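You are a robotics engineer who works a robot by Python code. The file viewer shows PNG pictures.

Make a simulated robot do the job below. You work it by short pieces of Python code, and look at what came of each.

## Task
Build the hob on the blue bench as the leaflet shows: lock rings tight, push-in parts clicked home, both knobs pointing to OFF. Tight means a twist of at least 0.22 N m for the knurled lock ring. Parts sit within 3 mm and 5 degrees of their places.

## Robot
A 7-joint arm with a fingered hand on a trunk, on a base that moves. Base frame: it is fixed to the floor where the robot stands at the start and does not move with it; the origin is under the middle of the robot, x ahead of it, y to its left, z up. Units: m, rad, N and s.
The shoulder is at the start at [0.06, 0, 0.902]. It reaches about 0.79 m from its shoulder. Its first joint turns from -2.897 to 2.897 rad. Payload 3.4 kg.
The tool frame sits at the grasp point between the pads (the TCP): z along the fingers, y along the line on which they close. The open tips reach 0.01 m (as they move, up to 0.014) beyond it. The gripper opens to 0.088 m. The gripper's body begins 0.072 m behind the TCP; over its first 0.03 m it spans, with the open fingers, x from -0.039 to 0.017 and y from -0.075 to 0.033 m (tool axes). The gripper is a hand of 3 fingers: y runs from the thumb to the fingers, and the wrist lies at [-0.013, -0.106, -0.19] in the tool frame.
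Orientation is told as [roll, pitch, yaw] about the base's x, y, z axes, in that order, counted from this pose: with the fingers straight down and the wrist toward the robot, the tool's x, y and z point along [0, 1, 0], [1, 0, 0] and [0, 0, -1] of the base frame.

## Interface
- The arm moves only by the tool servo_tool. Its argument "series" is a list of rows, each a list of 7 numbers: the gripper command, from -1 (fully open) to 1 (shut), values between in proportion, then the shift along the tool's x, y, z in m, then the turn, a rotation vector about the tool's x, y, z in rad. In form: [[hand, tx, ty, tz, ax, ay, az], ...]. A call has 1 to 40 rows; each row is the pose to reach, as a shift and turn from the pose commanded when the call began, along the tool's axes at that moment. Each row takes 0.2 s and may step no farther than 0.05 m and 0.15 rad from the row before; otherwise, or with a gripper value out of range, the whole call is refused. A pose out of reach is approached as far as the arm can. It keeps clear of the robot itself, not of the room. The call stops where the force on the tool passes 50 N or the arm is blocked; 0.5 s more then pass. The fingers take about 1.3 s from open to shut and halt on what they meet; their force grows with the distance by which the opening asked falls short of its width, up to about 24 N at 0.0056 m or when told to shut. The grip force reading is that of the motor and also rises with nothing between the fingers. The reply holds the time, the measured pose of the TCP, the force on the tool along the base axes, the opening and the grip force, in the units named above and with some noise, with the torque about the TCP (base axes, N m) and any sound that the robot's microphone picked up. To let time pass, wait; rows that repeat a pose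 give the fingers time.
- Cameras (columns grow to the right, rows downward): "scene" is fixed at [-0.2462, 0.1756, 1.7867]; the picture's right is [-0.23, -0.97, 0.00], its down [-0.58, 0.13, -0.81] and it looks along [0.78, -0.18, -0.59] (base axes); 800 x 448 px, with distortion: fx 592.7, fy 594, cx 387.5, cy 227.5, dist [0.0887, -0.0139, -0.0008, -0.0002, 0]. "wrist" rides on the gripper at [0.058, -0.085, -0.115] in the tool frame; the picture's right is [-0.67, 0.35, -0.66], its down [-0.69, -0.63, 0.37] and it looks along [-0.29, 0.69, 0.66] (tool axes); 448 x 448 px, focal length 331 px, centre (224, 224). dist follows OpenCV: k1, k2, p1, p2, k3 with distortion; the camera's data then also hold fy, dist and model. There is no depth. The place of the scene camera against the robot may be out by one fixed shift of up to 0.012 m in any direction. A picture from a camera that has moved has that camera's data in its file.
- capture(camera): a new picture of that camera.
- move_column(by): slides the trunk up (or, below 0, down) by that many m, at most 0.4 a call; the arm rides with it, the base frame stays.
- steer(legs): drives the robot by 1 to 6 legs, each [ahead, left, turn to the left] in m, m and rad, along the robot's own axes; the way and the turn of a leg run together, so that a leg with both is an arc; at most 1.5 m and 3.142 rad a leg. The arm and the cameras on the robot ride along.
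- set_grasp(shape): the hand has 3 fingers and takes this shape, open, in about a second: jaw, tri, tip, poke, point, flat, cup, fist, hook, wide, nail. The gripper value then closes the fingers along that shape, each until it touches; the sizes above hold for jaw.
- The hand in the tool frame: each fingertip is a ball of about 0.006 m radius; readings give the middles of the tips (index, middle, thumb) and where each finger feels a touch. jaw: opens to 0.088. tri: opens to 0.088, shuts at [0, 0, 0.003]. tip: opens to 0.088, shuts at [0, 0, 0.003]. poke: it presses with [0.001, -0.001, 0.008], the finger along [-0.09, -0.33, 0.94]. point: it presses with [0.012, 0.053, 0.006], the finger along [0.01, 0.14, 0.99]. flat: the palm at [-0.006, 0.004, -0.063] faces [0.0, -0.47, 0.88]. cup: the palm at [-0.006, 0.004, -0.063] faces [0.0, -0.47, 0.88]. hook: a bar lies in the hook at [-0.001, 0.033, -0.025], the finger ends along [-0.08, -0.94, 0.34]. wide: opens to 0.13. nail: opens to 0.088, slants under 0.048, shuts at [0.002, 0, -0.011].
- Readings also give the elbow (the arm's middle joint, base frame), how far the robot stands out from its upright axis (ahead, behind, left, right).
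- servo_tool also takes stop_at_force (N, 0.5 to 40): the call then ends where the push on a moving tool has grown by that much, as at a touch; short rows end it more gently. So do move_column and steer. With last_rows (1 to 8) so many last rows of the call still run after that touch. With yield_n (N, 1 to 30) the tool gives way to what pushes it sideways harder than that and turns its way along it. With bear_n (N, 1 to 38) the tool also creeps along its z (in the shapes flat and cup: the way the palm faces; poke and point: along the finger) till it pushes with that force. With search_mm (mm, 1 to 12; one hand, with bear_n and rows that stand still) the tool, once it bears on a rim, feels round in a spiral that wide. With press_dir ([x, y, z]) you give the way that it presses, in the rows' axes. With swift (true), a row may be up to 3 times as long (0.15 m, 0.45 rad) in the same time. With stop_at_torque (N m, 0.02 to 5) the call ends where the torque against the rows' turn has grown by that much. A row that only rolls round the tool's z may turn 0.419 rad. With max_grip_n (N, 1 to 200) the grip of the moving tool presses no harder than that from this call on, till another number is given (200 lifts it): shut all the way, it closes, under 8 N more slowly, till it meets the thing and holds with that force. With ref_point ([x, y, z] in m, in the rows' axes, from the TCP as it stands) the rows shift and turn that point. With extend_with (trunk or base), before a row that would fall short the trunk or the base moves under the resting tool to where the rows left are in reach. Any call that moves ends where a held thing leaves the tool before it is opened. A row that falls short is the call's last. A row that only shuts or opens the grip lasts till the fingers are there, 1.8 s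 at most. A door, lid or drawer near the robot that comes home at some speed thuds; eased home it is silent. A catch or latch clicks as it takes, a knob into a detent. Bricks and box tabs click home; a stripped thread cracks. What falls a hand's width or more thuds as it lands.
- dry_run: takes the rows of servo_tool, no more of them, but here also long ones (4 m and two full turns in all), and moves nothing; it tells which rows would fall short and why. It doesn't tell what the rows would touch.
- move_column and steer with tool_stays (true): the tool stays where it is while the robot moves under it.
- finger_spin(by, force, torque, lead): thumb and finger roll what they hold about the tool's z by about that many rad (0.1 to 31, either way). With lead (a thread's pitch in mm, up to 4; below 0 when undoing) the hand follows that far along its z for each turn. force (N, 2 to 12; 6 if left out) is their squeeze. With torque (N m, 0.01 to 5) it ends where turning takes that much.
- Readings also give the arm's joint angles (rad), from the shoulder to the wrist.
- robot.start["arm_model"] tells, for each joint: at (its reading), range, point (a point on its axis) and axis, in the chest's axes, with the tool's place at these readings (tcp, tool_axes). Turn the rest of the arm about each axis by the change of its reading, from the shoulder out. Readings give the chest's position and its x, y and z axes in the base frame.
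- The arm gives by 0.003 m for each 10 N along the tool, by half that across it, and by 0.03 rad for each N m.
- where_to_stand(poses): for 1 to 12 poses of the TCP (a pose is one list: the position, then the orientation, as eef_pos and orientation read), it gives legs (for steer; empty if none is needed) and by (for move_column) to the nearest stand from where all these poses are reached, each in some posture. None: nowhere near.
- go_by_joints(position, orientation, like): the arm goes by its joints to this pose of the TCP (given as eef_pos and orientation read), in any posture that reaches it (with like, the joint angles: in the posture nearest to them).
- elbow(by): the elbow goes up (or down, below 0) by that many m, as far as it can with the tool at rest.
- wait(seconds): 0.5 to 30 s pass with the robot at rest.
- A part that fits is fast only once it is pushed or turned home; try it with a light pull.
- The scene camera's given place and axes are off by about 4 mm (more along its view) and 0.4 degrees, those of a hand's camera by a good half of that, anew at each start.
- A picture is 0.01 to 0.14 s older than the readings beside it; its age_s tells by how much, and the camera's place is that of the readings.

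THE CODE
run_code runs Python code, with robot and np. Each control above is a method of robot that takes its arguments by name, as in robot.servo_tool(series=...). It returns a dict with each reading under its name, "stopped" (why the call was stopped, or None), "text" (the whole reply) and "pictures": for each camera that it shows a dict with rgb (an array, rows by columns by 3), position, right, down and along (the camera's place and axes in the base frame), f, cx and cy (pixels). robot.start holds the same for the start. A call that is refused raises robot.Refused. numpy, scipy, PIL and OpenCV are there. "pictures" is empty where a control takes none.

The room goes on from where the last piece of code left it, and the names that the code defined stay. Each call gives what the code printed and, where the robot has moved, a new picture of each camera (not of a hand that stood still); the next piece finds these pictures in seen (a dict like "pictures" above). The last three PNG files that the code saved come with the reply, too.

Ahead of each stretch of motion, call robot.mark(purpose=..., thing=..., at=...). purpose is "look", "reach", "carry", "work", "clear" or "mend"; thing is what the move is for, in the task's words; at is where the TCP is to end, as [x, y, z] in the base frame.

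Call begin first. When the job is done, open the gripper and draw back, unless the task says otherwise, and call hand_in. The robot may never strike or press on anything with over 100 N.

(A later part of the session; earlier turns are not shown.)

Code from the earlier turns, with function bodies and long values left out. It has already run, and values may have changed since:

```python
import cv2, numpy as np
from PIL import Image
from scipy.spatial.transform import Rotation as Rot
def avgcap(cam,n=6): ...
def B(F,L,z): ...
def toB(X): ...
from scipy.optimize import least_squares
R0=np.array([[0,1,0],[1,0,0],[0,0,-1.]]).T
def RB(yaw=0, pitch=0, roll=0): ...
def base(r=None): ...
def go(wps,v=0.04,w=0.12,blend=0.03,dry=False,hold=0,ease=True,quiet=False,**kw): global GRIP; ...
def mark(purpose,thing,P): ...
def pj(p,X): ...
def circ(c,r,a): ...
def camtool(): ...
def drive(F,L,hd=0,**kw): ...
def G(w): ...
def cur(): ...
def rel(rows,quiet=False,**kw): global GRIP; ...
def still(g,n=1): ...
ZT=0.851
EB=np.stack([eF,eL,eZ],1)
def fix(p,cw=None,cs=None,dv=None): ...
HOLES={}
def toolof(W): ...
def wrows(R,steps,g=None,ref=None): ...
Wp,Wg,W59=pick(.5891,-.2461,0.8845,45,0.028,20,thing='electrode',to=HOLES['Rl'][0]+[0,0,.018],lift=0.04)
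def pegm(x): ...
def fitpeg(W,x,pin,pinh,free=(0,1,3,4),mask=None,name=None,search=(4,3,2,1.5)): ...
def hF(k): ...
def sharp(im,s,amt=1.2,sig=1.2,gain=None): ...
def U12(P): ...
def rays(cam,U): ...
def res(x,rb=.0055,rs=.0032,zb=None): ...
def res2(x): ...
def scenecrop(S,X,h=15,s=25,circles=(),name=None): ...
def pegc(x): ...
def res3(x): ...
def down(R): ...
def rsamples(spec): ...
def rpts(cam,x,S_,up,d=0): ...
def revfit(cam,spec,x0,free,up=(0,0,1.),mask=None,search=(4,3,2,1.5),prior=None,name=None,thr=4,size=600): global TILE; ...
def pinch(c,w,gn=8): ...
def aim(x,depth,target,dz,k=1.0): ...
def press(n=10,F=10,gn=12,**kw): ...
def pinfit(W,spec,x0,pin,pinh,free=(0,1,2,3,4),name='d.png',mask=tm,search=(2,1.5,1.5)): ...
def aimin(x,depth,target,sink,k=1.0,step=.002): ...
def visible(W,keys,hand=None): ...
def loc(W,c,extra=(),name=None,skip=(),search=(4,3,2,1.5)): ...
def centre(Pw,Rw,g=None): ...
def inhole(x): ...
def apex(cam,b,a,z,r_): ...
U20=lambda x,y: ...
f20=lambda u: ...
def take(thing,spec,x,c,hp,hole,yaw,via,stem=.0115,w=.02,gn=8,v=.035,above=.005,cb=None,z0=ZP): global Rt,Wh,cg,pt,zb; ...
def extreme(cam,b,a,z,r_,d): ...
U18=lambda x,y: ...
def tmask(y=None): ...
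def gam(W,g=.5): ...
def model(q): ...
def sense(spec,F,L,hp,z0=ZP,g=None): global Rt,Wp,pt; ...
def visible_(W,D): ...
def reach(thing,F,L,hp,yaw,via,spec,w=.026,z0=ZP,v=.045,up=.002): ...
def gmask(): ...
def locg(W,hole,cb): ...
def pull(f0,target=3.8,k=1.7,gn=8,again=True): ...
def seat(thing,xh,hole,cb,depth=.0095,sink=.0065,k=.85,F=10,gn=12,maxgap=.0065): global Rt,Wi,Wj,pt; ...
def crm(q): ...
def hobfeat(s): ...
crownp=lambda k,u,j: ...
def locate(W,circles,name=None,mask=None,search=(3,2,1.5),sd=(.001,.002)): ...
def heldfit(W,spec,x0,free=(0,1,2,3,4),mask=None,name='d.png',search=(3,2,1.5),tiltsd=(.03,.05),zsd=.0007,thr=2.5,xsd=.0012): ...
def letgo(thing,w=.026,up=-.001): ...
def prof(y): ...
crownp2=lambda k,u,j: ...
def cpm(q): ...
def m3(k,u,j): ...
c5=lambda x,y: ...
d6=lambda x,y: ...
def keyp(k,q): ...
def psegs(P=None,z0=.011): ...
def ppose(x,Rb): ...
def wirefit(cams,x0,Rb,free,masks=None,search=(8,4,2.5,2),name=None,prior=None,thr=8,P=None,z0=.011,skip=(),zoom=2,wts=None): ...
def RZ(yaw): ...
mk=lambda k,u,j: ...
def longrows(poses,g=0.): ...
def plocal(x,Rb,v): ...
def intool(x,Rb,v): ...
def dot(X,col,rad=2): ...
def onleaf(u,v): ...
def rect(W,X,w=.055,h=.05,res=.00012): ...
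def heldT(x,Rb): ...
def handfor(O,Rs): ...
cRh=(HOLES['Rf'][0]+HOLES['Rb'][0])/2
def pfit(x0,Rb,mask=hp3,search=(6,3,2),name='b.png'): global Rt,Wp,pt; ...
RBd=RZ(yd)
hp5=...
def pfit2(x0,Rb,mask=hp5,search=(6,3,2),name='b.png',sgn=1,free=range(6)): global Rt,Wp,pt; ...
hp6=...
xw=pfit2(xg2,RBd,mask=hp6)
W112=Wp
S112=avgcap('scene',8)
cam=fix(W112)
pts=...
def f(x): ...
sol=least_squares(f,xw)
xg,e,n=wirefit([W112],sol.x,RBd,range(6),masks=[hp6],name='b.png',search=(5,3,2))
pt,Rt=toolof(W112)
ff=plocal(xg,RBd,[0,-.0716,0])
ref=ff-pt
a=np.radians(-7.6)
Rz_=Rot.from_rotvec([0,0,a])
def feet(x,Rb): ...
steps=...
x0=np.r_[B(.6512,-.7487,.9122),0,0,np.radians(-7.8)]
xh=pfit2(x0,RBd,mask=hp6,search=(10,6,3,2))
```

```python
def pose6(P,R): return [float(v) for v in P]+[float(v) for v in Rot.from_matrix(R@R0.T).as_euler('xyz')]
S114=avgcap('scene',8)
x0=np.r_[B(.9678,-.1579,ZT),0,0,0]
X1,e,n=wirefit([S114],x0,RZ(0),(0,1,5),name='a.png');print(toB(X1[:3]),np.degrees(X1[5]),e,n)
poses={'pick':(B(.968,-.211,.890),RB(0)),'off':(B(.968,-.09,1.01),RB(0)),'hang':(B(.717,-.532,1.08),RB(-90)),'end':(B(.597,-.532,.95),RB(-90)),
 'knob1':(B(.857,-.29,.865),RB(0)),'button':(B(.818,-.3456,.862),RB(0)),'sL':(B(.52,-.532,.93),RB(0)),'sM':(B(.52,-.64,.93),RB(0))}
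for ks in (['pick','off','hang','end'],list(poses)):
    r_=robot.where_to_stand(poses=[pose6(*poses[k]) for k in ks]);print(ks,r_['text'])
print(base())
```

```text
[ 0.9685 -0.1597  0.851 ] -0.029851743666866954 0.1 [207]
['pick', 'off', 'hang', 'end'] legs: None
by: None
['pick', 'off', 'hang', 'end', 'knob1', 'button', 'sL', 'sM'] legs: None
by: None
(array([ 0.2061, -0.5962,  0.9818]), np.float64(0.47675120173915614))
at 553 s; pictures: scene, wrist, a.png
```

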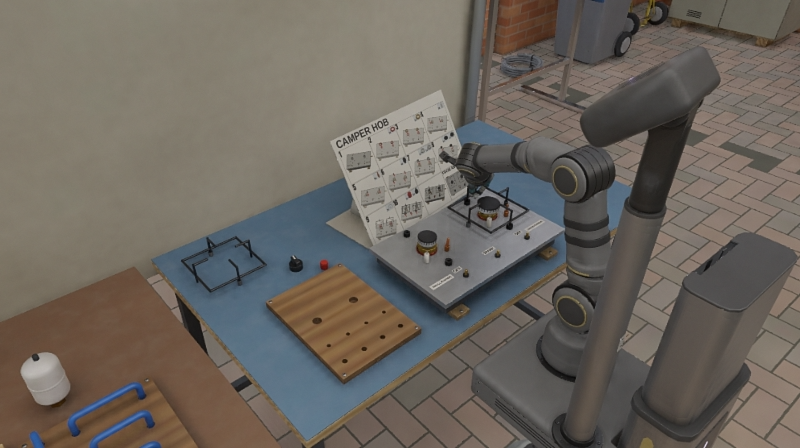

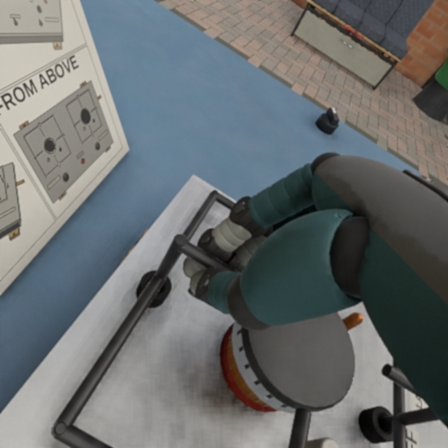

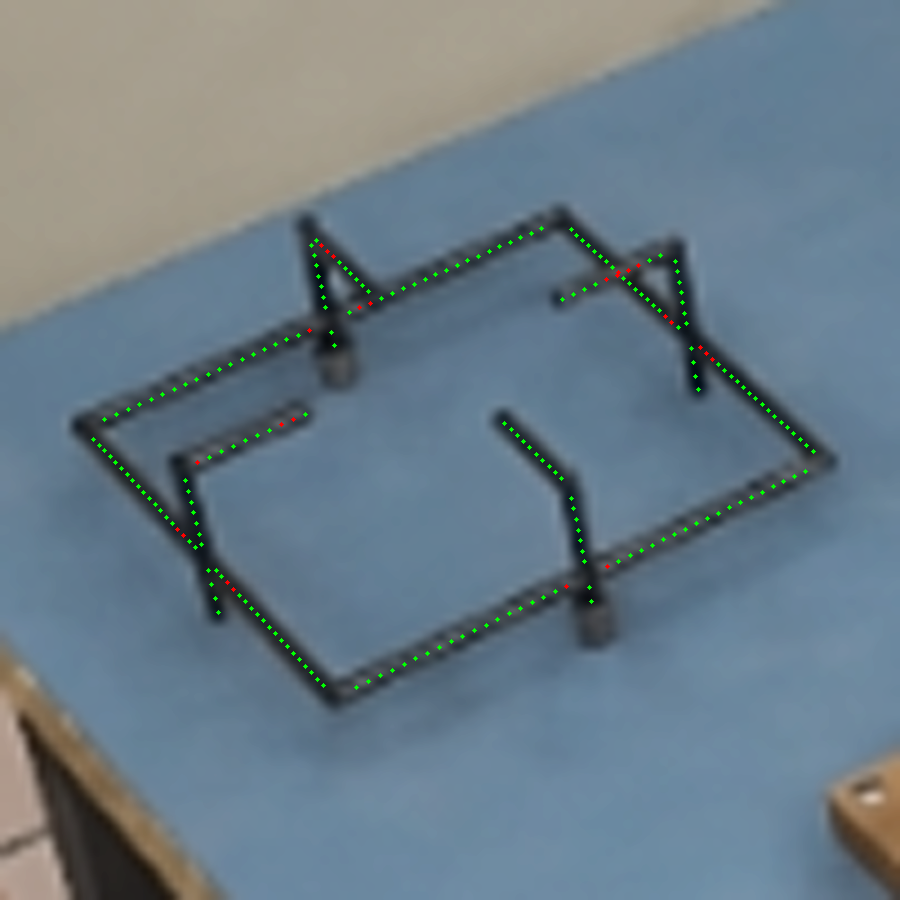

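```python
def trystand(F,L,seq,dz=0):
    c,h=base();d=B(F-c[0],L-c[1],dz);p,R=camtool()
    rows=longrows([(p+[0,0,.06],R)]+[(P-d,Rw) for P,Rw in seq],1)
    try: return robot.dry_run(series=rows)['text'].split('\n')[0]
    except robot.Refused as e: return 'refused '+str(e)
seq=[(B(.90,-.25,1.0),RB(0)),poses['pick'],poses['off'],(B(.75,-.3,1.1),RB(-50)),poses['hang'],(B(.63,-.532,1.02),RB(-90)),poses['end']]
for F,L in [(.255,-.40),(.255,-.45),(.21,-.3),(.21,-.38),(.21,-.2)]:
    print(F,L,trystand(F,L,seq))
for k in ['pick','off','hang','end']:
    print(k,robot.where_to_stand(poses=[pose6(*poses[k])])['text'].replace('\n',' '))
print(robot.start['arm_model'])
```

```text
0.255 -0.4 would fall short: row 3, 4, 5 (row 3: the arm is stretched; short by 0.022 m and 0.0 rad; another posture of the arm reaches the last pose; with extend_with the robot looks for a place from which the rows are in reach)
0.255 -0.45 would fall short: row 3, 4, 5 (row 3: the arm is stretched; short by 0.067 m and 0.0 rad; another posture of the arm reaches the last pose; with extend_with the robot looks for a place from which the rows are in reach)
0.21 -0.3 would fall short: row 3, 4, 5 (row 3: the arm is stretched; short by 0.089 m and 0.0 rad; another posture of the arm reaches the last pose; with extend_with the robot looks for a place from which the rows are in reach)
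0.21 -0.38 would fall short: row 3, 4, 5 (row 3: the arm is stretched; short by 0.124 m and 0.0 rad; another posture of the arm reaches the last pose; with extend_with the robot looks for a place from which the rows are in reach)
0.21 -0.2 would fall short: row 3, 4, 5 (row 3: the arm is stretched; short by 0.091 m and 0.0 rad; another posture of the arm reaches the last pose; with extend_with the robot looks for a place from which the rows are in reach)
pick legs: [[0.225, 0.225, 0.0]] by: -0.1
off legs: [[1.125, 0.525, 0.0], [0.0, 0.0, -1.571]] by: 0.1
hang legs: [[0.225, 0.075, 0.0]] by: -0.1
end legs: [] by: 0.0
{'at': [-0.00803, -0.23702, 0.00524, 1.69175, -0.00803, 1.04109, 0.01518], 'range': [[-2.86234, 2.86234], [-1.46608, 2.05949], [-2.56563, 2.56563], [0.03491, 2.56563], [-2.86234, 2.86234], [-2.00713, 2.00713], [-3.00197, 3.00197]], 'point': [[0.0604, -0.0004, -0.1532], [0.0605, -0.0005, 0.0003], [0.0422, -0.0007, 0.0763], [0.0328, -0.0007, 0.2615], [0.1276, 0.0006, 0.307], [0.3374, 0.0033, 0.3313], [0.3795, 0.0034, 0.2754]], 'axis': [[-0.0006, 0.0006, -1.0], [-0.0081, 1.0, 0.0006], [-0.2342, -0.0024, 0.9722], [-0.0131, 0.9999, -0.0007], [0.9933, 0.0131, 0.1152], [-0.0122, 0.9999, -0.0086], [0.6014, 0.0005, -0.799]], 'slides': [False, False, False, False, False, False, False], 'tcp': [0.4432, 0.0161, 0.1414], 'tool_axes': [[0.0, 1.0, 0.0005], [1.0, 0.0, -0.0006], [-0.0006, 0.0005, -1.0]]}
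at 553 s; pictures: scene, wrist
```

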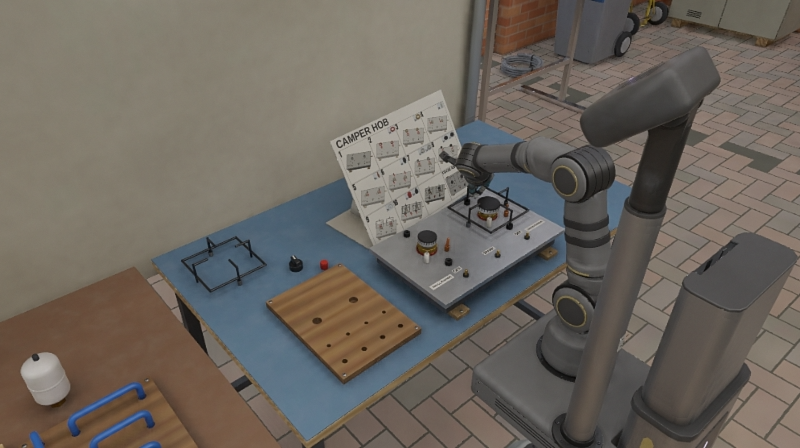

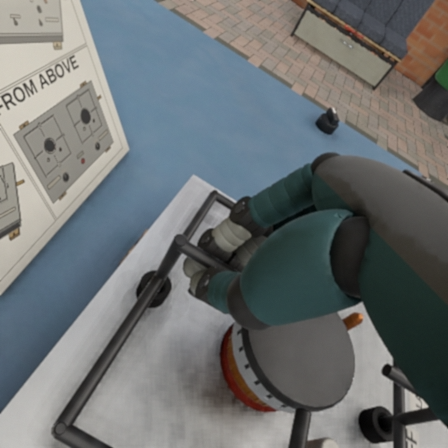

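```python
for pit in (-15,-20):
  seq=[(B(.90,-.25,1.0),RB(0,pit)),(B(.968,-.211,.95),RB(0,pit)),(B(.972,-.211,.888),RB(0,pit)),(B(.968,-.19,.96),RB(0,pit)),(B(.95,-.18,1.03),RB(0,pit)),(B(.75,-.28,1.11),RB(-50,-10)),(B(.717,-.532,1.10),RB(-90)),(B(.717,-.532,1.05),RB(-90)),(B(.63,-.532,1.02),RB(-90)),(B(.597,-.532,.95),RB(-90))]
  for F,L in [(.25,-.41),(.24,-.41),(.25,-.44)]:
    print(pit,F,L,trystand(F,L,seq))
for F,L in [(.25,-.41),(.25,-.44)]:
  for yw_ in (0,-45,-90):
    print(F,L,yw_,trystand(F,L,[(B(.857,-.29,.95),RB(yw_)),(B(.857,-.29,.865),RB(yw_)),(B(.7,-.4,1.0),RB(yw_)),(B(.52,-.532,.99),RB(yw_)),(B(.52,-.532,.925),RB(yw_)),(B(.52,-.64,.925),RB(yw_))]))
```

```text
-15 0.25 -0.41 every row is in reach
-15 0.24 -0.41 would fall short: row 6 (row 6: the arm is stretched; short by 0.026 m and 0.0 rad; another posture of the arm reaches the last pose; with extend_with the robot looks for a place from which the rows are in reach)
-15 0.25 -0.44 would fall short: row 6 (row 6: the arm is stretched; short by 0.061 m and 0.0 rad; another posture of the arm reaches the last pose; with extend_with the robot looks for a place from which the rows are in reach)
-20 0.25 -0.41 every row is in reach
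-20 0.24 -0.41 every row is in reach
-20 0.25 -0.44 every row is in reach
0.25 -0.41 0 would fall short: row 6 (row 6: joint 4 at its end (1 is at the shoulder); short by 0.03 m and 0.0 rad; another posture of the arm reaches the last pose; with extend_with the robot looks for a place from which the rows are in reach)
0.25 -0.41 -45 would fall short: row 6, 7 (row 6: joint 4 at its end (1 is at the shoulder); short by 0.058 m and 0.0 rad; another posture of the arm reaches the last pose; with extend_with the robot looks for a place from which the rows are in reach)
0.25 -0.41 -90 would fall short: row 2, 3 (row 2: the arm is stretched; short by 0.031 m and 0.035 rad; another posture of the arm reaches the last pose; with extend_with the robot looks for a place from which the rows are in reach)
0.25 -0.44 0 would fall short: row 6, 7 (row 6: joint 4 at its end (1 is at the shoulder); short by 0.05 m and 0.0 rad; another posture of the arm reaches the last pose; with extend_with the robot looks for a place from which the rows are in reach)
0.25 -0.44 -45 would fall short: row 6, 7 (row 6: joint 4 at its end (1 is at the shoulder); short by 0.065 m and 0.0 rad; the last pose is in reach with the trunk moved by -0.05 m; with extend_with the robot looks for a place from which the rows are in reach)
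0.25 -0.44 -90 would fall short: row 2, 3 (row 2: the arm is stretched; short by 0.047 m and 0.052 rad; another posture of the arm reaches the last pose; with extend_with the robot looks for a place from which the rows are in reach)
at 553 s; pictures: scene, wrist
```

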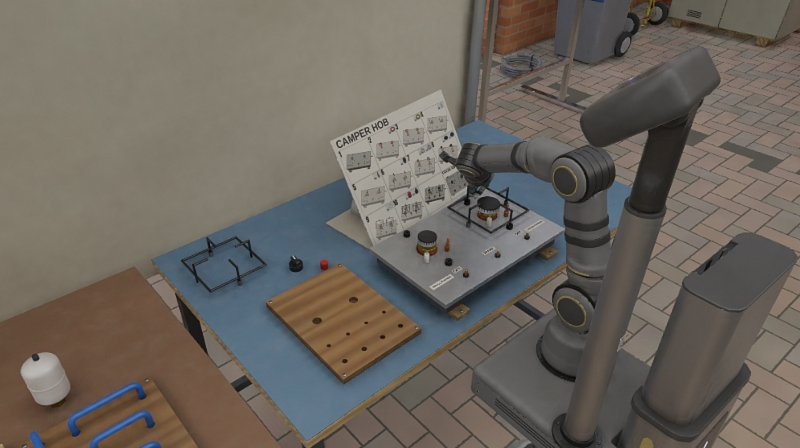

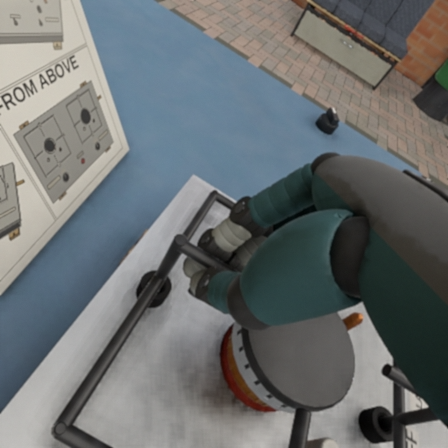

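```python
p,R=cur();mark('clear','pan support',p+[0,0,.06])
r=rel([[G(.03),0,.002,0,0,0,0]],quiet=True,max_grip_n=200);print(r['opening'],r['force'])
p,R=cur()
r=go([(p+[0,0,.055],R),(B(.68,-.60,1.04),RB(-20,-10))],v=.04,w=.14,blend=.03)
CRD=np.array([0,.0025,-.0125]);Rg=RB(0,-18);X1[2]=ZT+.001
Pg=plocal(X1,RZ(0),[0,-.052,.0505])-Rg@CRD
mark('reach','pan support',Pg)
r=drive(.248,-.415)
r=go([(B(.80,-.28,1.02),RB(-5,-16)),(Pg+B(-.012,0,.065),Rg),(Pg+B(-.008,0,.035),Rg)],v=.04,blend=.03,hold=1)
W115=avgcap('wrist',6);pt,Rt=toolof(W115)
xw,e,n=wirefit([W115],X1,RZ(0),range(6),masks=[hp5],name='b.png',search=(12,6,3,2));print(toB(xw[:3]),np.degrees(toB(xw[3:6])),e,n)
```

```text
0.0178 [-0.3, -0.8, -1.0]
t 556.8 stop None | FLz [ 0.6802 -0.6002  1.0397] rpy [  0.1 -10.4 -20.2] | f [-0.4 -0.3  0.8] tq [0.01, -0.01, -0.03] | open 0.0298 gf 0.2 | q [-0.23 -0.24 -0.1   2.04 -0.61  0.66  0.83]
   > joints allow a turn about the tool's z of: [2.094, -2.618]
t 558.3 stop None | FLz [ 0.7207 -0.4205  1.0383] rpy [  0.2 -10.4 -20.2] | f [0.3 0.6 0.2] tq [-0.03, -0.03, 0.01] | open 0.0298 gf 0.1 | q [-0.23 -0.24 -0.11  2.04 -0.61  0.66  0.83]
base [ 0.2466 -0.4155  0.983 ] -0.1 [0.517, 0.261, 0.269, 0.277]
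t 561.5 stop None | FLz [ 0.9627 -0.2111  0.9232] rpy [ -0.3 -17.9   0.1] | f [-0.2  0.1 -0.7] tq [-0.05, -0.01, 0.0] | open 0.0298 gf 0.1 | q [-0.32  0.88  0.09  0.97 -0.82  0.5   0.92]
   > joints allow a turn about the tool's z of: [0.524, -0.873]
[ 0.9689 -0.1593  0.8515] [ 0.0662  0.0399 -0.0818] 0.01 [101]
at 562 s; pictures: scene, wrist, b.png
```

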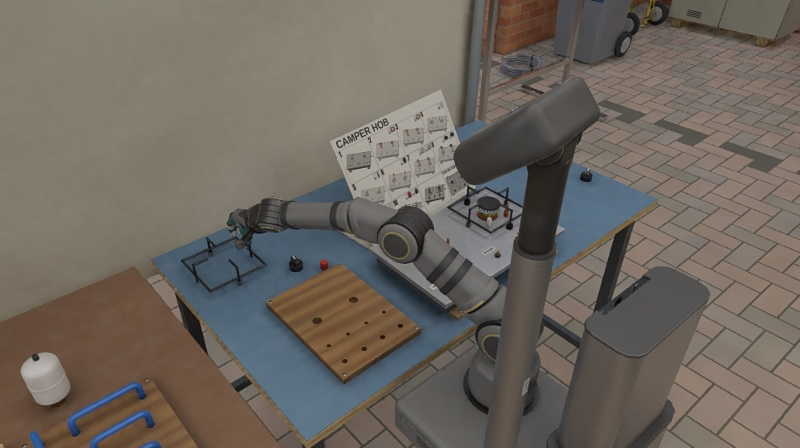

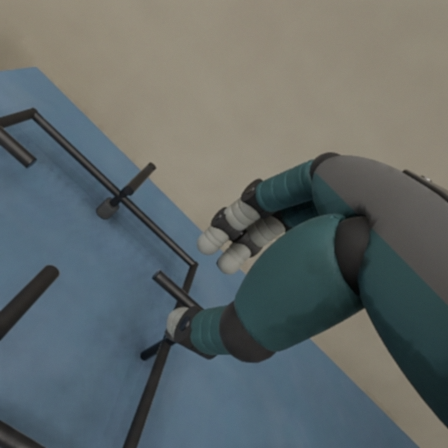

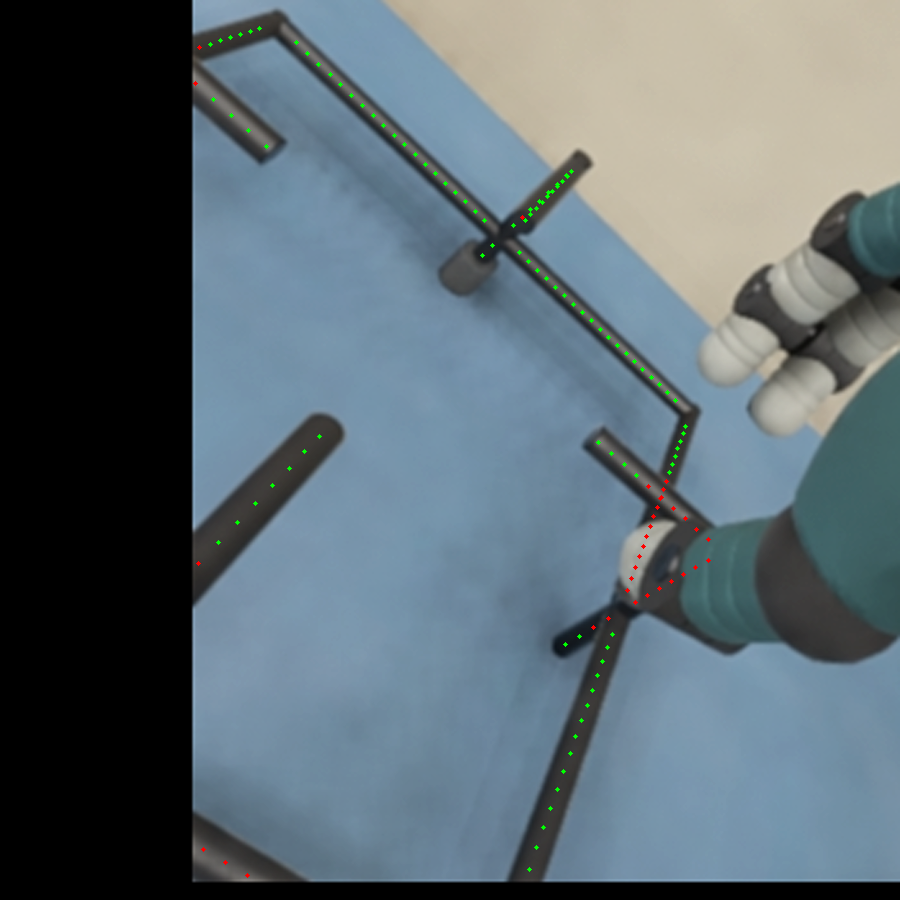

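```python
X1=xw.copy();X1[3:5]=0
Pg=plocal(X1,RZ(0),[0,-.052,.0505])-Rg@np.array([0,.002,-.0135])
mark('reach','pan support',Pg)
r=go([(Pg,Rg)],v=.012,hold=0,quiet=True)
r=rel(still(1,2),max_grip_n=12);print(r['fingertips'])
xg=pfit2(X1,RZ(0),mask=hp6,sgn=-1);W116=Wp
```

```text
t 564.8 stop None | FLz [ 0.9711 -0.2111  0.8888] rpy [ -0.3 -17.9   0.1] | f [-0.8 -0.2 -0.3] tq [0.01, 0.02, 0.01] | open 0.0 gf 11.8 | q [-0.34  0.96  0.05  0.93 -0.83  0.45  0.96]
   > mean force: [0.0, 0.06, 0.07]
   > touch: [[0.0069, 0.005, -0.0114], -, -]
   > joints allow a turn about the tool's z of: [0.524, -0.873]
[[0.0067, 0.0048, 0.0026], [-0.0078, 0.0023, 0.0033], [-0.0006, -0.0013, 0.002]]
[ 0.9697 -0.1587  0.8512] [0.14 0.01 0.03] 0.07 [81]
end [ 15.82   2.12 -13.21] mid [  4.32   2.11 -13.17] post [-19.78   2.1  -13.08] side [52.06 54.73 56.73]
at 565 s; pictures: scene, wrist, b.png
```

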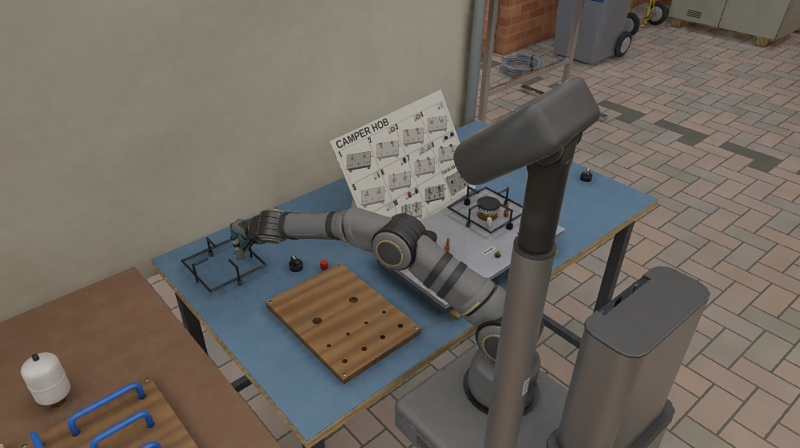

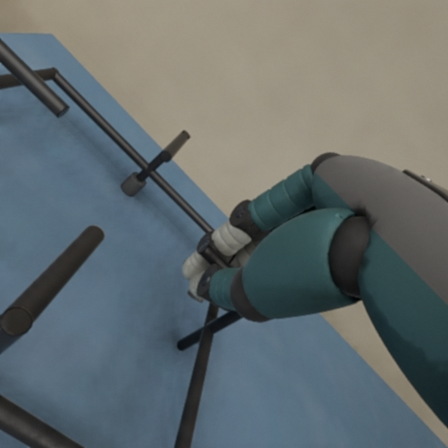

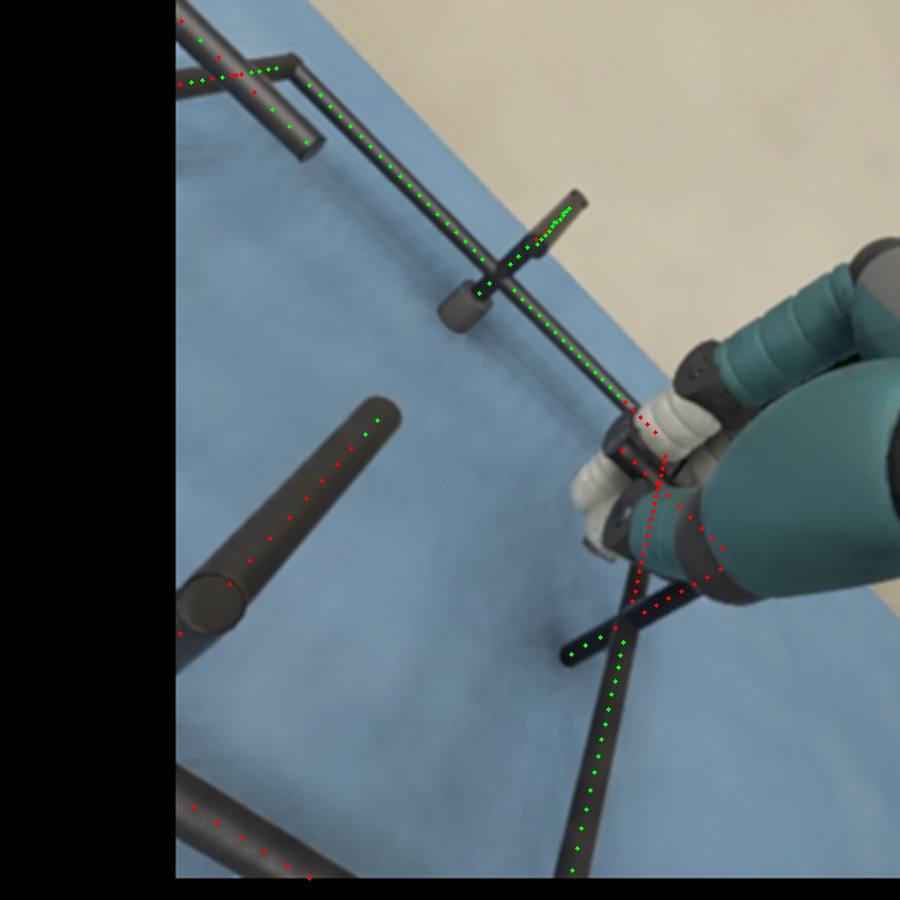

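```python
mark('carry','pan support',B(.597,-.532,.95))
p,R=cur();Pk=p.copy()
r=go([(p+B(0,.003,.02),R),(p+B(0,.012,.045),R),(p+B(0,.022,.065),R)],v=.008,blend=.01,hold=1)
print(r['fingertips'],r.get('touch'))
pt,Rt=camtool()
def hangguess(Rb,tilt,s=.062):
    # support tilted about its local x (far side +y down), prong point s from the centre in the cradle
    Rr=Rb@Rot.from_rotvec([-np.radians(tilt),0,0]).as_matrix();C=pt+Rt@np.array([0,.0027,-.011])
    return np.r_[C-Rr@np.array([0,-s,.0505]),0,0,0],Rr
x0,Rh=hangguess(RZ(0),33)
W117=avgcap('wrist',6);S117=avgcap('scene',6)
xh,e,n=wirefit([W117,S117],x0,Rh,range(6),masks=[hp6,None],name='b.png',search=(25,16,10,6,3,2));print(e,n)
def showp(x,Rb,Rref):
    print('rpy',np.degrees(Rot.from_matrix(Rref.T@ppose(x,Rb)).as_euler('yxz')).round(1),'(roll, tilt, yaw)')
    print('corner in tool',intool(x,Rb,[0,-.0716,.0505]),'tip',intool(x,Rb,[0,-.036,.0505]));feet(x,Rb)
showp(xh,Rh,RZ(0))
```

```text
t 567.4 stop None | FLz [ 0.9701 -0.1883  0.9543] rpy [ -0.3 -17.9   0.1] | f [-0.7 -0.4 -0.4] tq [-0.02, -0.02, 0.03] | open 0.0 gf 12.3 | q [-0.35  0.97  0.16  0.7  -0.75  0.66  0.78]
   > touch: [[0.0061, 0.0049, -0.0083], -, -]
   > joints allow a turn about the tool's z of: [0.349, -0.698]
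[[0.0067, 0.0048, 0.0026], [-0.0078, 0.0023, 0.0033], [-0.0001, -0.0007, 0.0022]] [[0.0061, 0.0049, -0.0083], None, None]
0.19 [72, 195]
rpy [ -6.5 -37.1   8.3] (roll, tilt, yaw)
corner in tool [-11.95   7.77 -23.32] tip [16.23 -2.7  -4.24]
back [ 0.9646 -0.1161  0.8526]
front [ 0.9811 -0.2292  0.939 ]
left [ 0.9032 -0.1878  0.8893]
right [ 1.0426 -0.1576  0.9023]
at 567 s; pictures: scene, wrist, b.png
```

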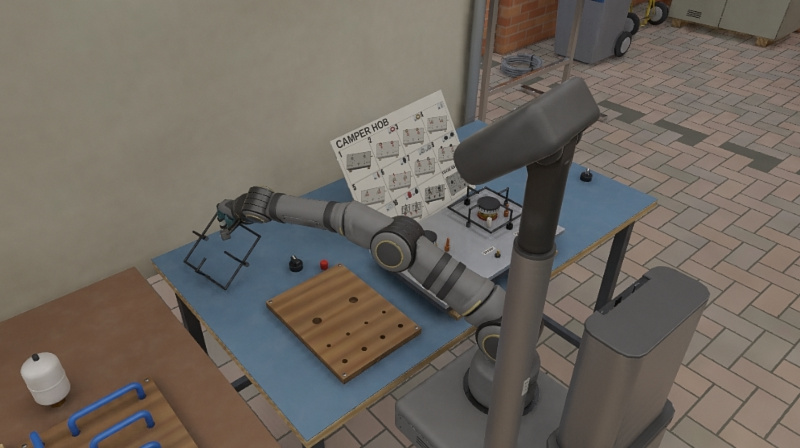

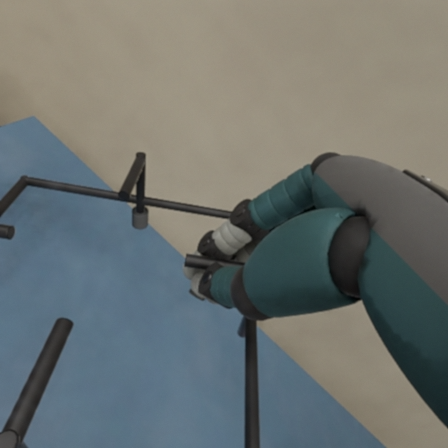

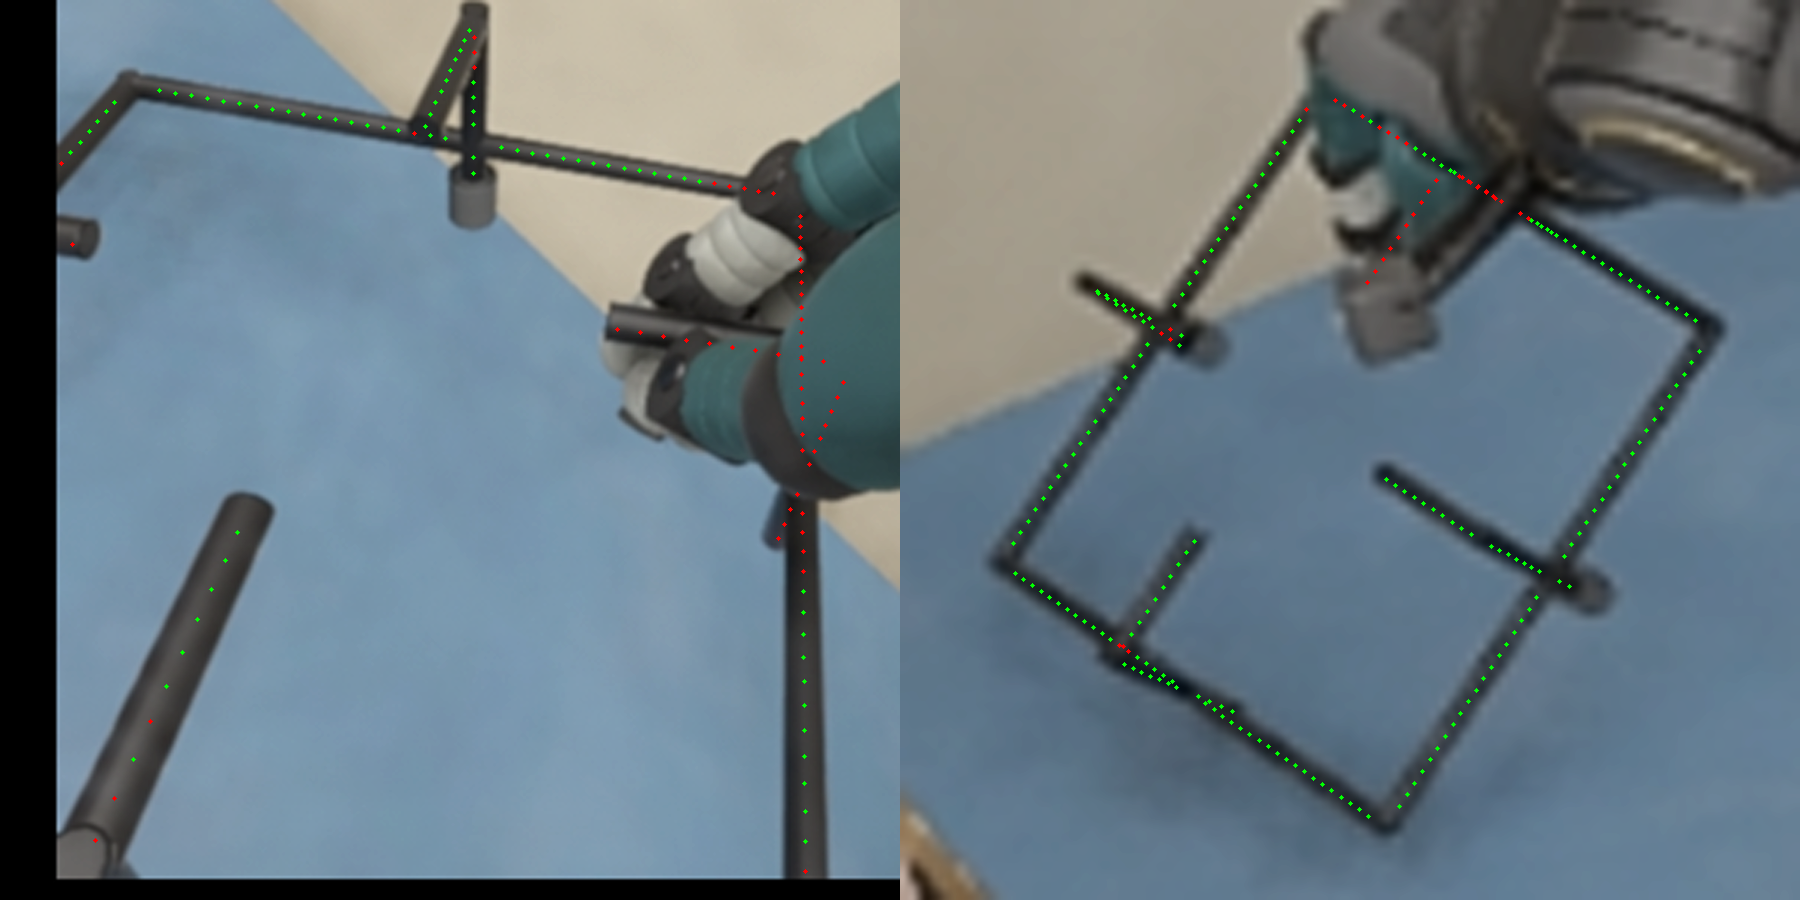

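```python
p,R=cur()
r=go([(p+B(-.003,.015,.018),R),(p+B(-.006,.028,.036),R),(p+B(-.012,.028,.056),R)],v=.008,blend=.01,hold=2)
print(r['fingertips'],r.get('touch'))
pt,Rt=camtool()
x0,Rh=hangguess(RZ(8),66,.06)
W118=avgcap('wrist',2);S118=avgcap('scene',2)
xh,e,n=wirefit([W118,S118],x0,Rh,range(6),masks=[hp6,None],name='b.png',search=(30,20,12,6,3,2));print(e,n)
showp(xh,Rh,RZ(0))
```

```text
t 569.8 stop None | FLz [ 0.9591 -0.1615  1.01  ] rpy [ -0.3 -17.9   0.1] | f [-0.1 -0.5 -2.5] tq [0.02, -0.01, -0.03] | open 0.0 gf 11.7 | q [-0.42  1.08  0.21  0.34 -0.7   0.9   0.63]
   > mean force: [0.21, -0.21, -2.22]
   > touch: [[0.007, 0.0056, -0.0121], -, -]
   > joints allow a turn about the tool's z of: [0.0, -0.524]
[[0.0067, 0.0048, 0.0026], [-0.0078, 0.0023, 0.0033], [-0.0002, 0.0009, 0.0006]] [[0.007, 0.0056, -0.0121], None, None]
0.2 [103, 187]
rpy [  8.2 -72.8  18.5] (roll, tilt, yaw)
corner in tool [  7.17   2.55 -14.34] tip [ 17.2  -11.04  16.99]
back [ 0.9508 -0.1613  0.8731]
front [ 0.9642 -0.2014  1.0099]
left [ 0.8872 -0.1946  0.9445]
right [ 1.0278 -0.1681  0.9385]
at 570 s; pictures: scene, wrist, b.png
```

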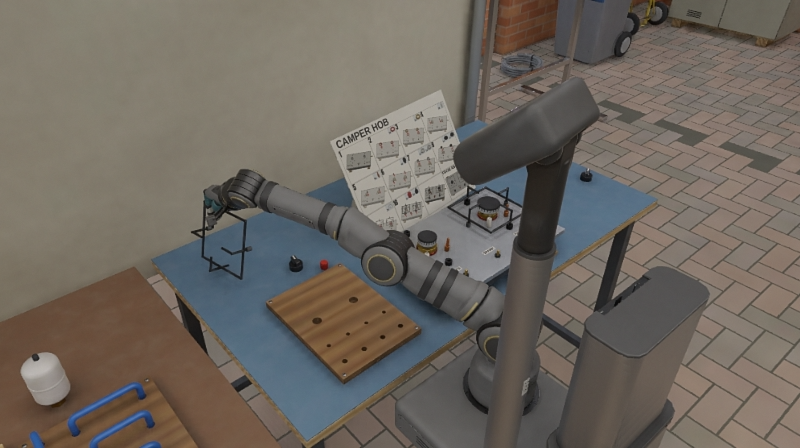

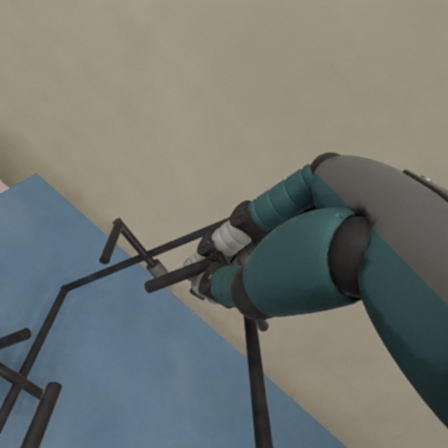

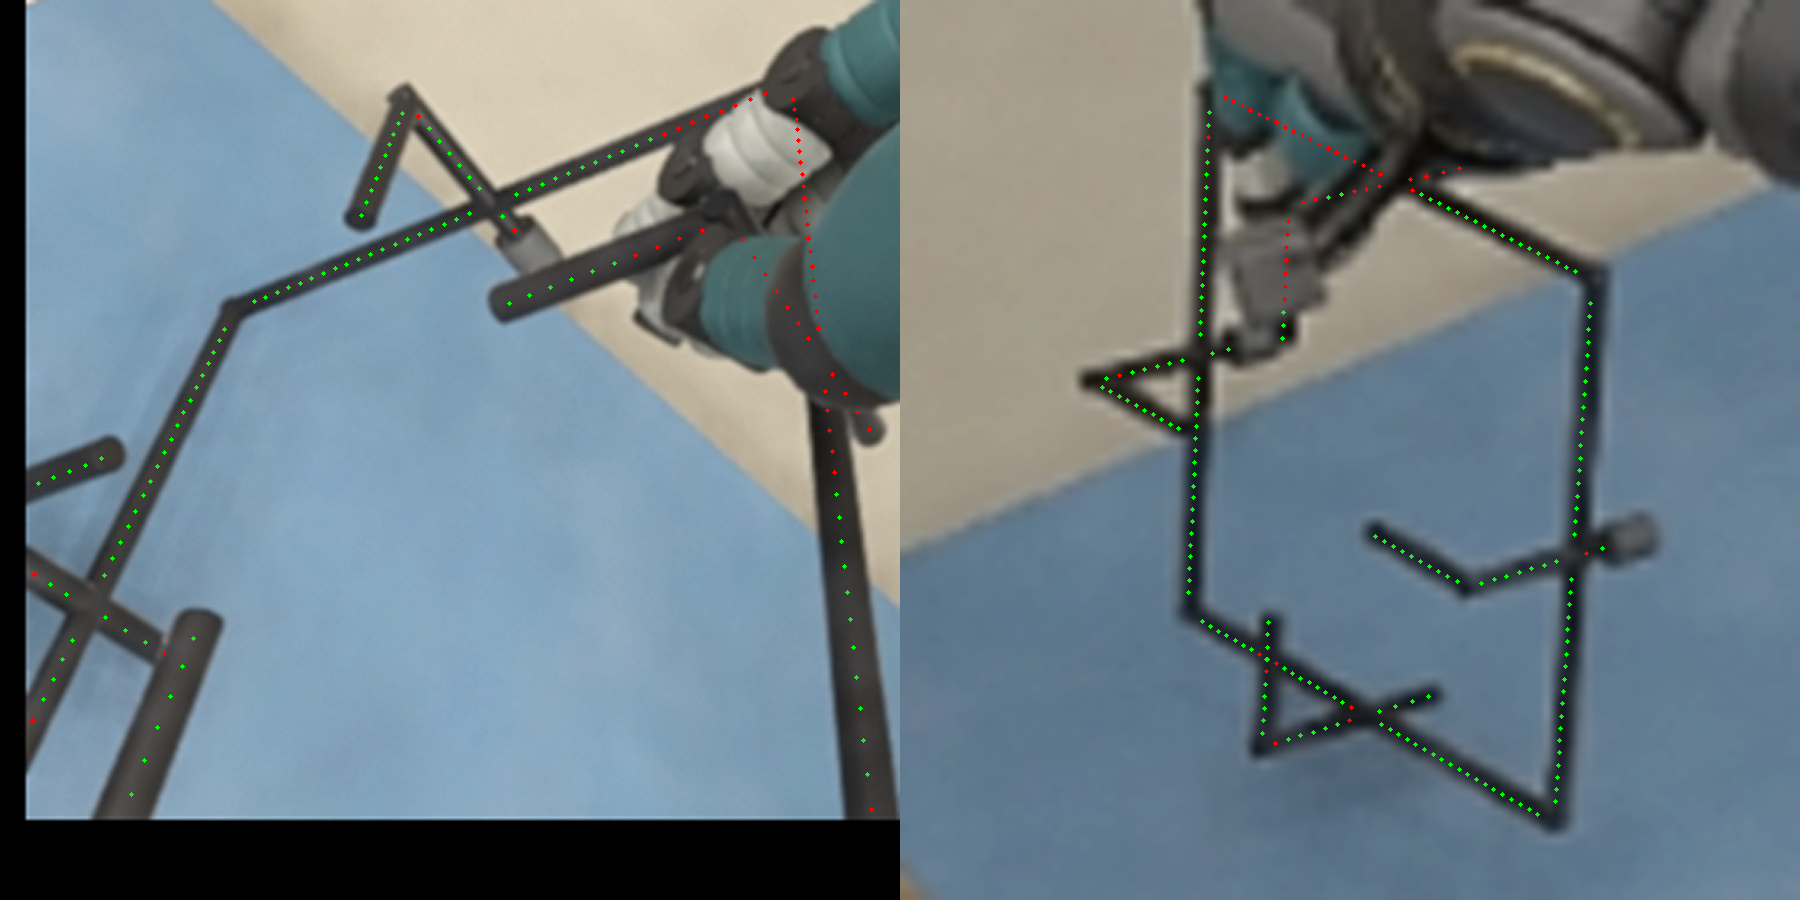

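```python
hT,hR=heldT(xh,Rh)
footT=hT+hR@np.array([0,.0716,0])
Rc=RB(-100.7,-18)
Pc=HOLES['Lb'][0]+[0,0,.0104+.012]-Rc@footT;print(toB(Pc))
mark('carry','pan support',Pc)
r=go([(B(.87,-.19,1.06),RB(-15,-18)),(B(.725,-.30,1.088),RB(-75,-18)),(B(.718,-.43,1.088),Rc),(Pc+[0,0,.012],Rc),(Pc,Rc)],v=.028,w=.1,blend=.05,hold=3)
print(r['fingertips'],r.get('touch'))
def hfit(search=(20,12,6,3,2),scene=True,n=2):
    global pt,Rt,Wp,Sp
    Wp=avgcap('wrist',n);Sp=avgcap('scene',n);pt,Rt=toolof(Wp);x0=np.r_[pt+Rt@hT,0,0,0];Rh=Rt@hR
    x,e,n=wirefit([Wp,Sp] if scene else [Wp],x0,Rh,range(6),masks=[hp6,None],name='b.png',search=search);print(e,n)
    showp(x,Rh,RZ(-90));return x,Rh
xh,Rh=hfit(scene=False)
Image.fromarray(sharp(Wp['rgb'],2)).save('a.png')
```

```text
[ 0.7204 -0.5388  1.0698]
t 575.5 stop None | FLz [ 0.7202 -0.5388  1.0699] rpy [   0.3  -17.8 -100.8] | f [ 0.2  0.7 -2.3] tq [-0.01, 0.03, 0.0] | open 0.0 gf 11.9 | q [-0.38  0.35 -0.4   1.34 -0.8   1.65  1.76]
   > mean force: [0.0, -0.25, -1.98]
   > touch: [[0.0076, 0.0049, -0.0112], -, -]
   > joints allow a turn about the tool's z of: [0.524, -3.316]
[[0.0071, 0.0031, 0.0031], [-0.0078, 0.0023, 0.0033], [-0.0002, 0.0009, 0.0006]] [[0.0076, 0.0049, -0.0112], None, None]
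0.1 [103]
rpy [  0.4 -74.9   1.9] (roll, tilt, yaw)
corner in tool [  7.36   3.21 -12.82] tip [16.25 -9.15 19.36]
back [ 0.7155 -0.5382  0.9305]
front [ 0.6782 -0.5394  1.0688]
left [ 0.695  -0.4672  0.9998]
right [ 0.6987 -0.6104  0.9995]
at 576 s; pictures: scene, wrist, b.png, a.png
```

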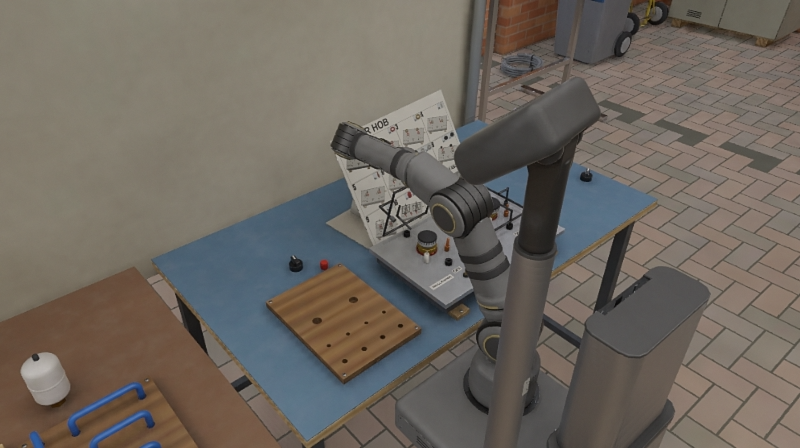

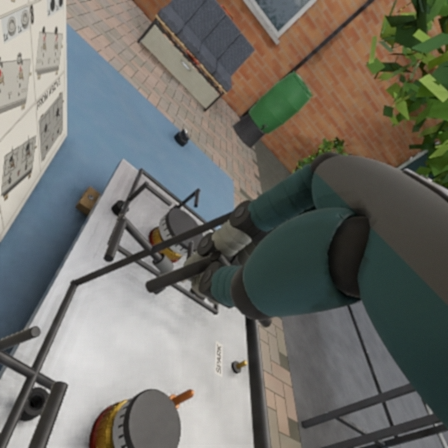

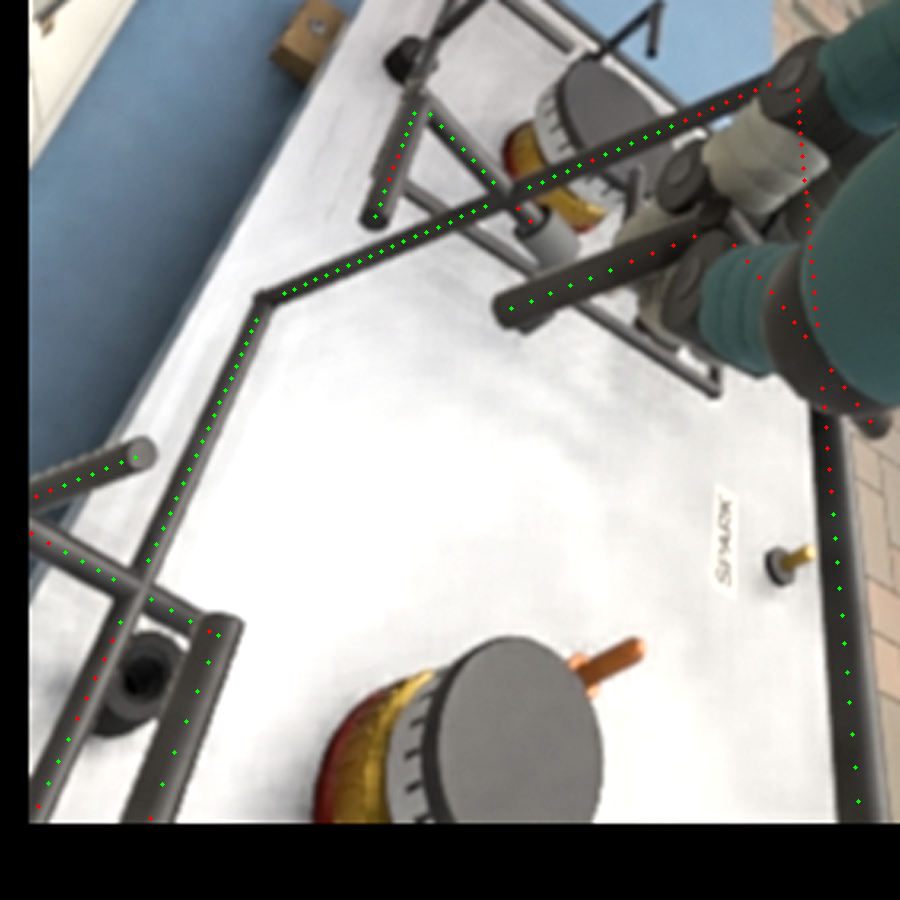

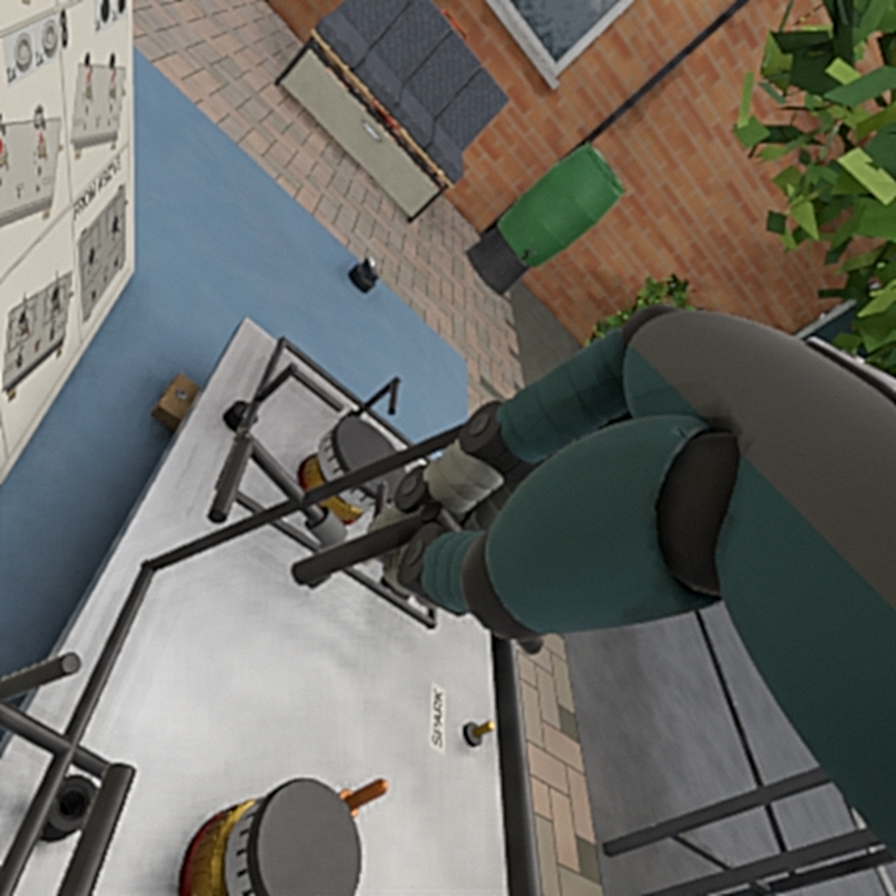

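```python
W119=avgcap('wrist',6);S119=avgcap('scene',8)
xh2,e,n=wirefit([W119],xh,Rh,range(6),masks=[hp6],search=(4,3,2));print(e,n,'foot',toB(plocal(xh2,Rh,[0,.0716,0])))
xs,e,n=wirefit([S119],xh2,Rh,(0,1),search=(8,4,2),name='c.png',masks=[lambda k,u,j:u[1]<150+(u[0]-345)*.9 or u[0]>425]);print(e,n,'scene foot',toB(plocal(xs,Rh,[0,.0716,0])))
cam=fix(W119);z=np.array([0,0,1.])
im=sharp(gam(W119,.6)['rgb'][350:448,0:98],9)
def dot(X,col,rad=2):
    u=pj(cam,X)[0];cv2.circle(im,(int((u[0]+.5)*9),int((u[1]-350+.5)*9)),rad,col,-1)
for X in circ(HOLES['Lb'][0]+z*.0104,.00845,np.linspace(0,6.28,40)): dot(X,(0,255,0))
for X in circ(HOLES['Lb'][0]+z*.0104,.0051,np.linspace(0,6.28,30)): dot(X,(0,255,0))
dot(plocal(xh2,Rh,[0,.0716,0]),(255,0,0),4)
Image.fromarray(im).save('a.png')
# support 2 and cap as further references for the camera's place
x2,e,n=wirefit([W119],np.r_[cRh,0,0,0],RZ(-90),(0,1,2),search=(4,3,2),masks=[hp6]);print('support 2 seen at',toB(x2[:3]),e,n)
scenecrop(S119,HOLES['Lb'][0]+z*.02,h=14,s=30,circles=[(HOLES['Lb'][0]+z*.0104,.00845,EB),(plocal(xh2,Rh,[0,.0716,0]),.001,EB)],name='b.png')
```

```text
0.11 [103] foot [ 0.7155 -0.5382  0.9305]
0.1 [108] scene foot [ 0.7169 -0.5392  0.9305]
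support 2 seen at [ 0.6505 -0.7459  0.9109] 0.12 [113]
at 576 s; pictures: c.png, a.png, b.png
```

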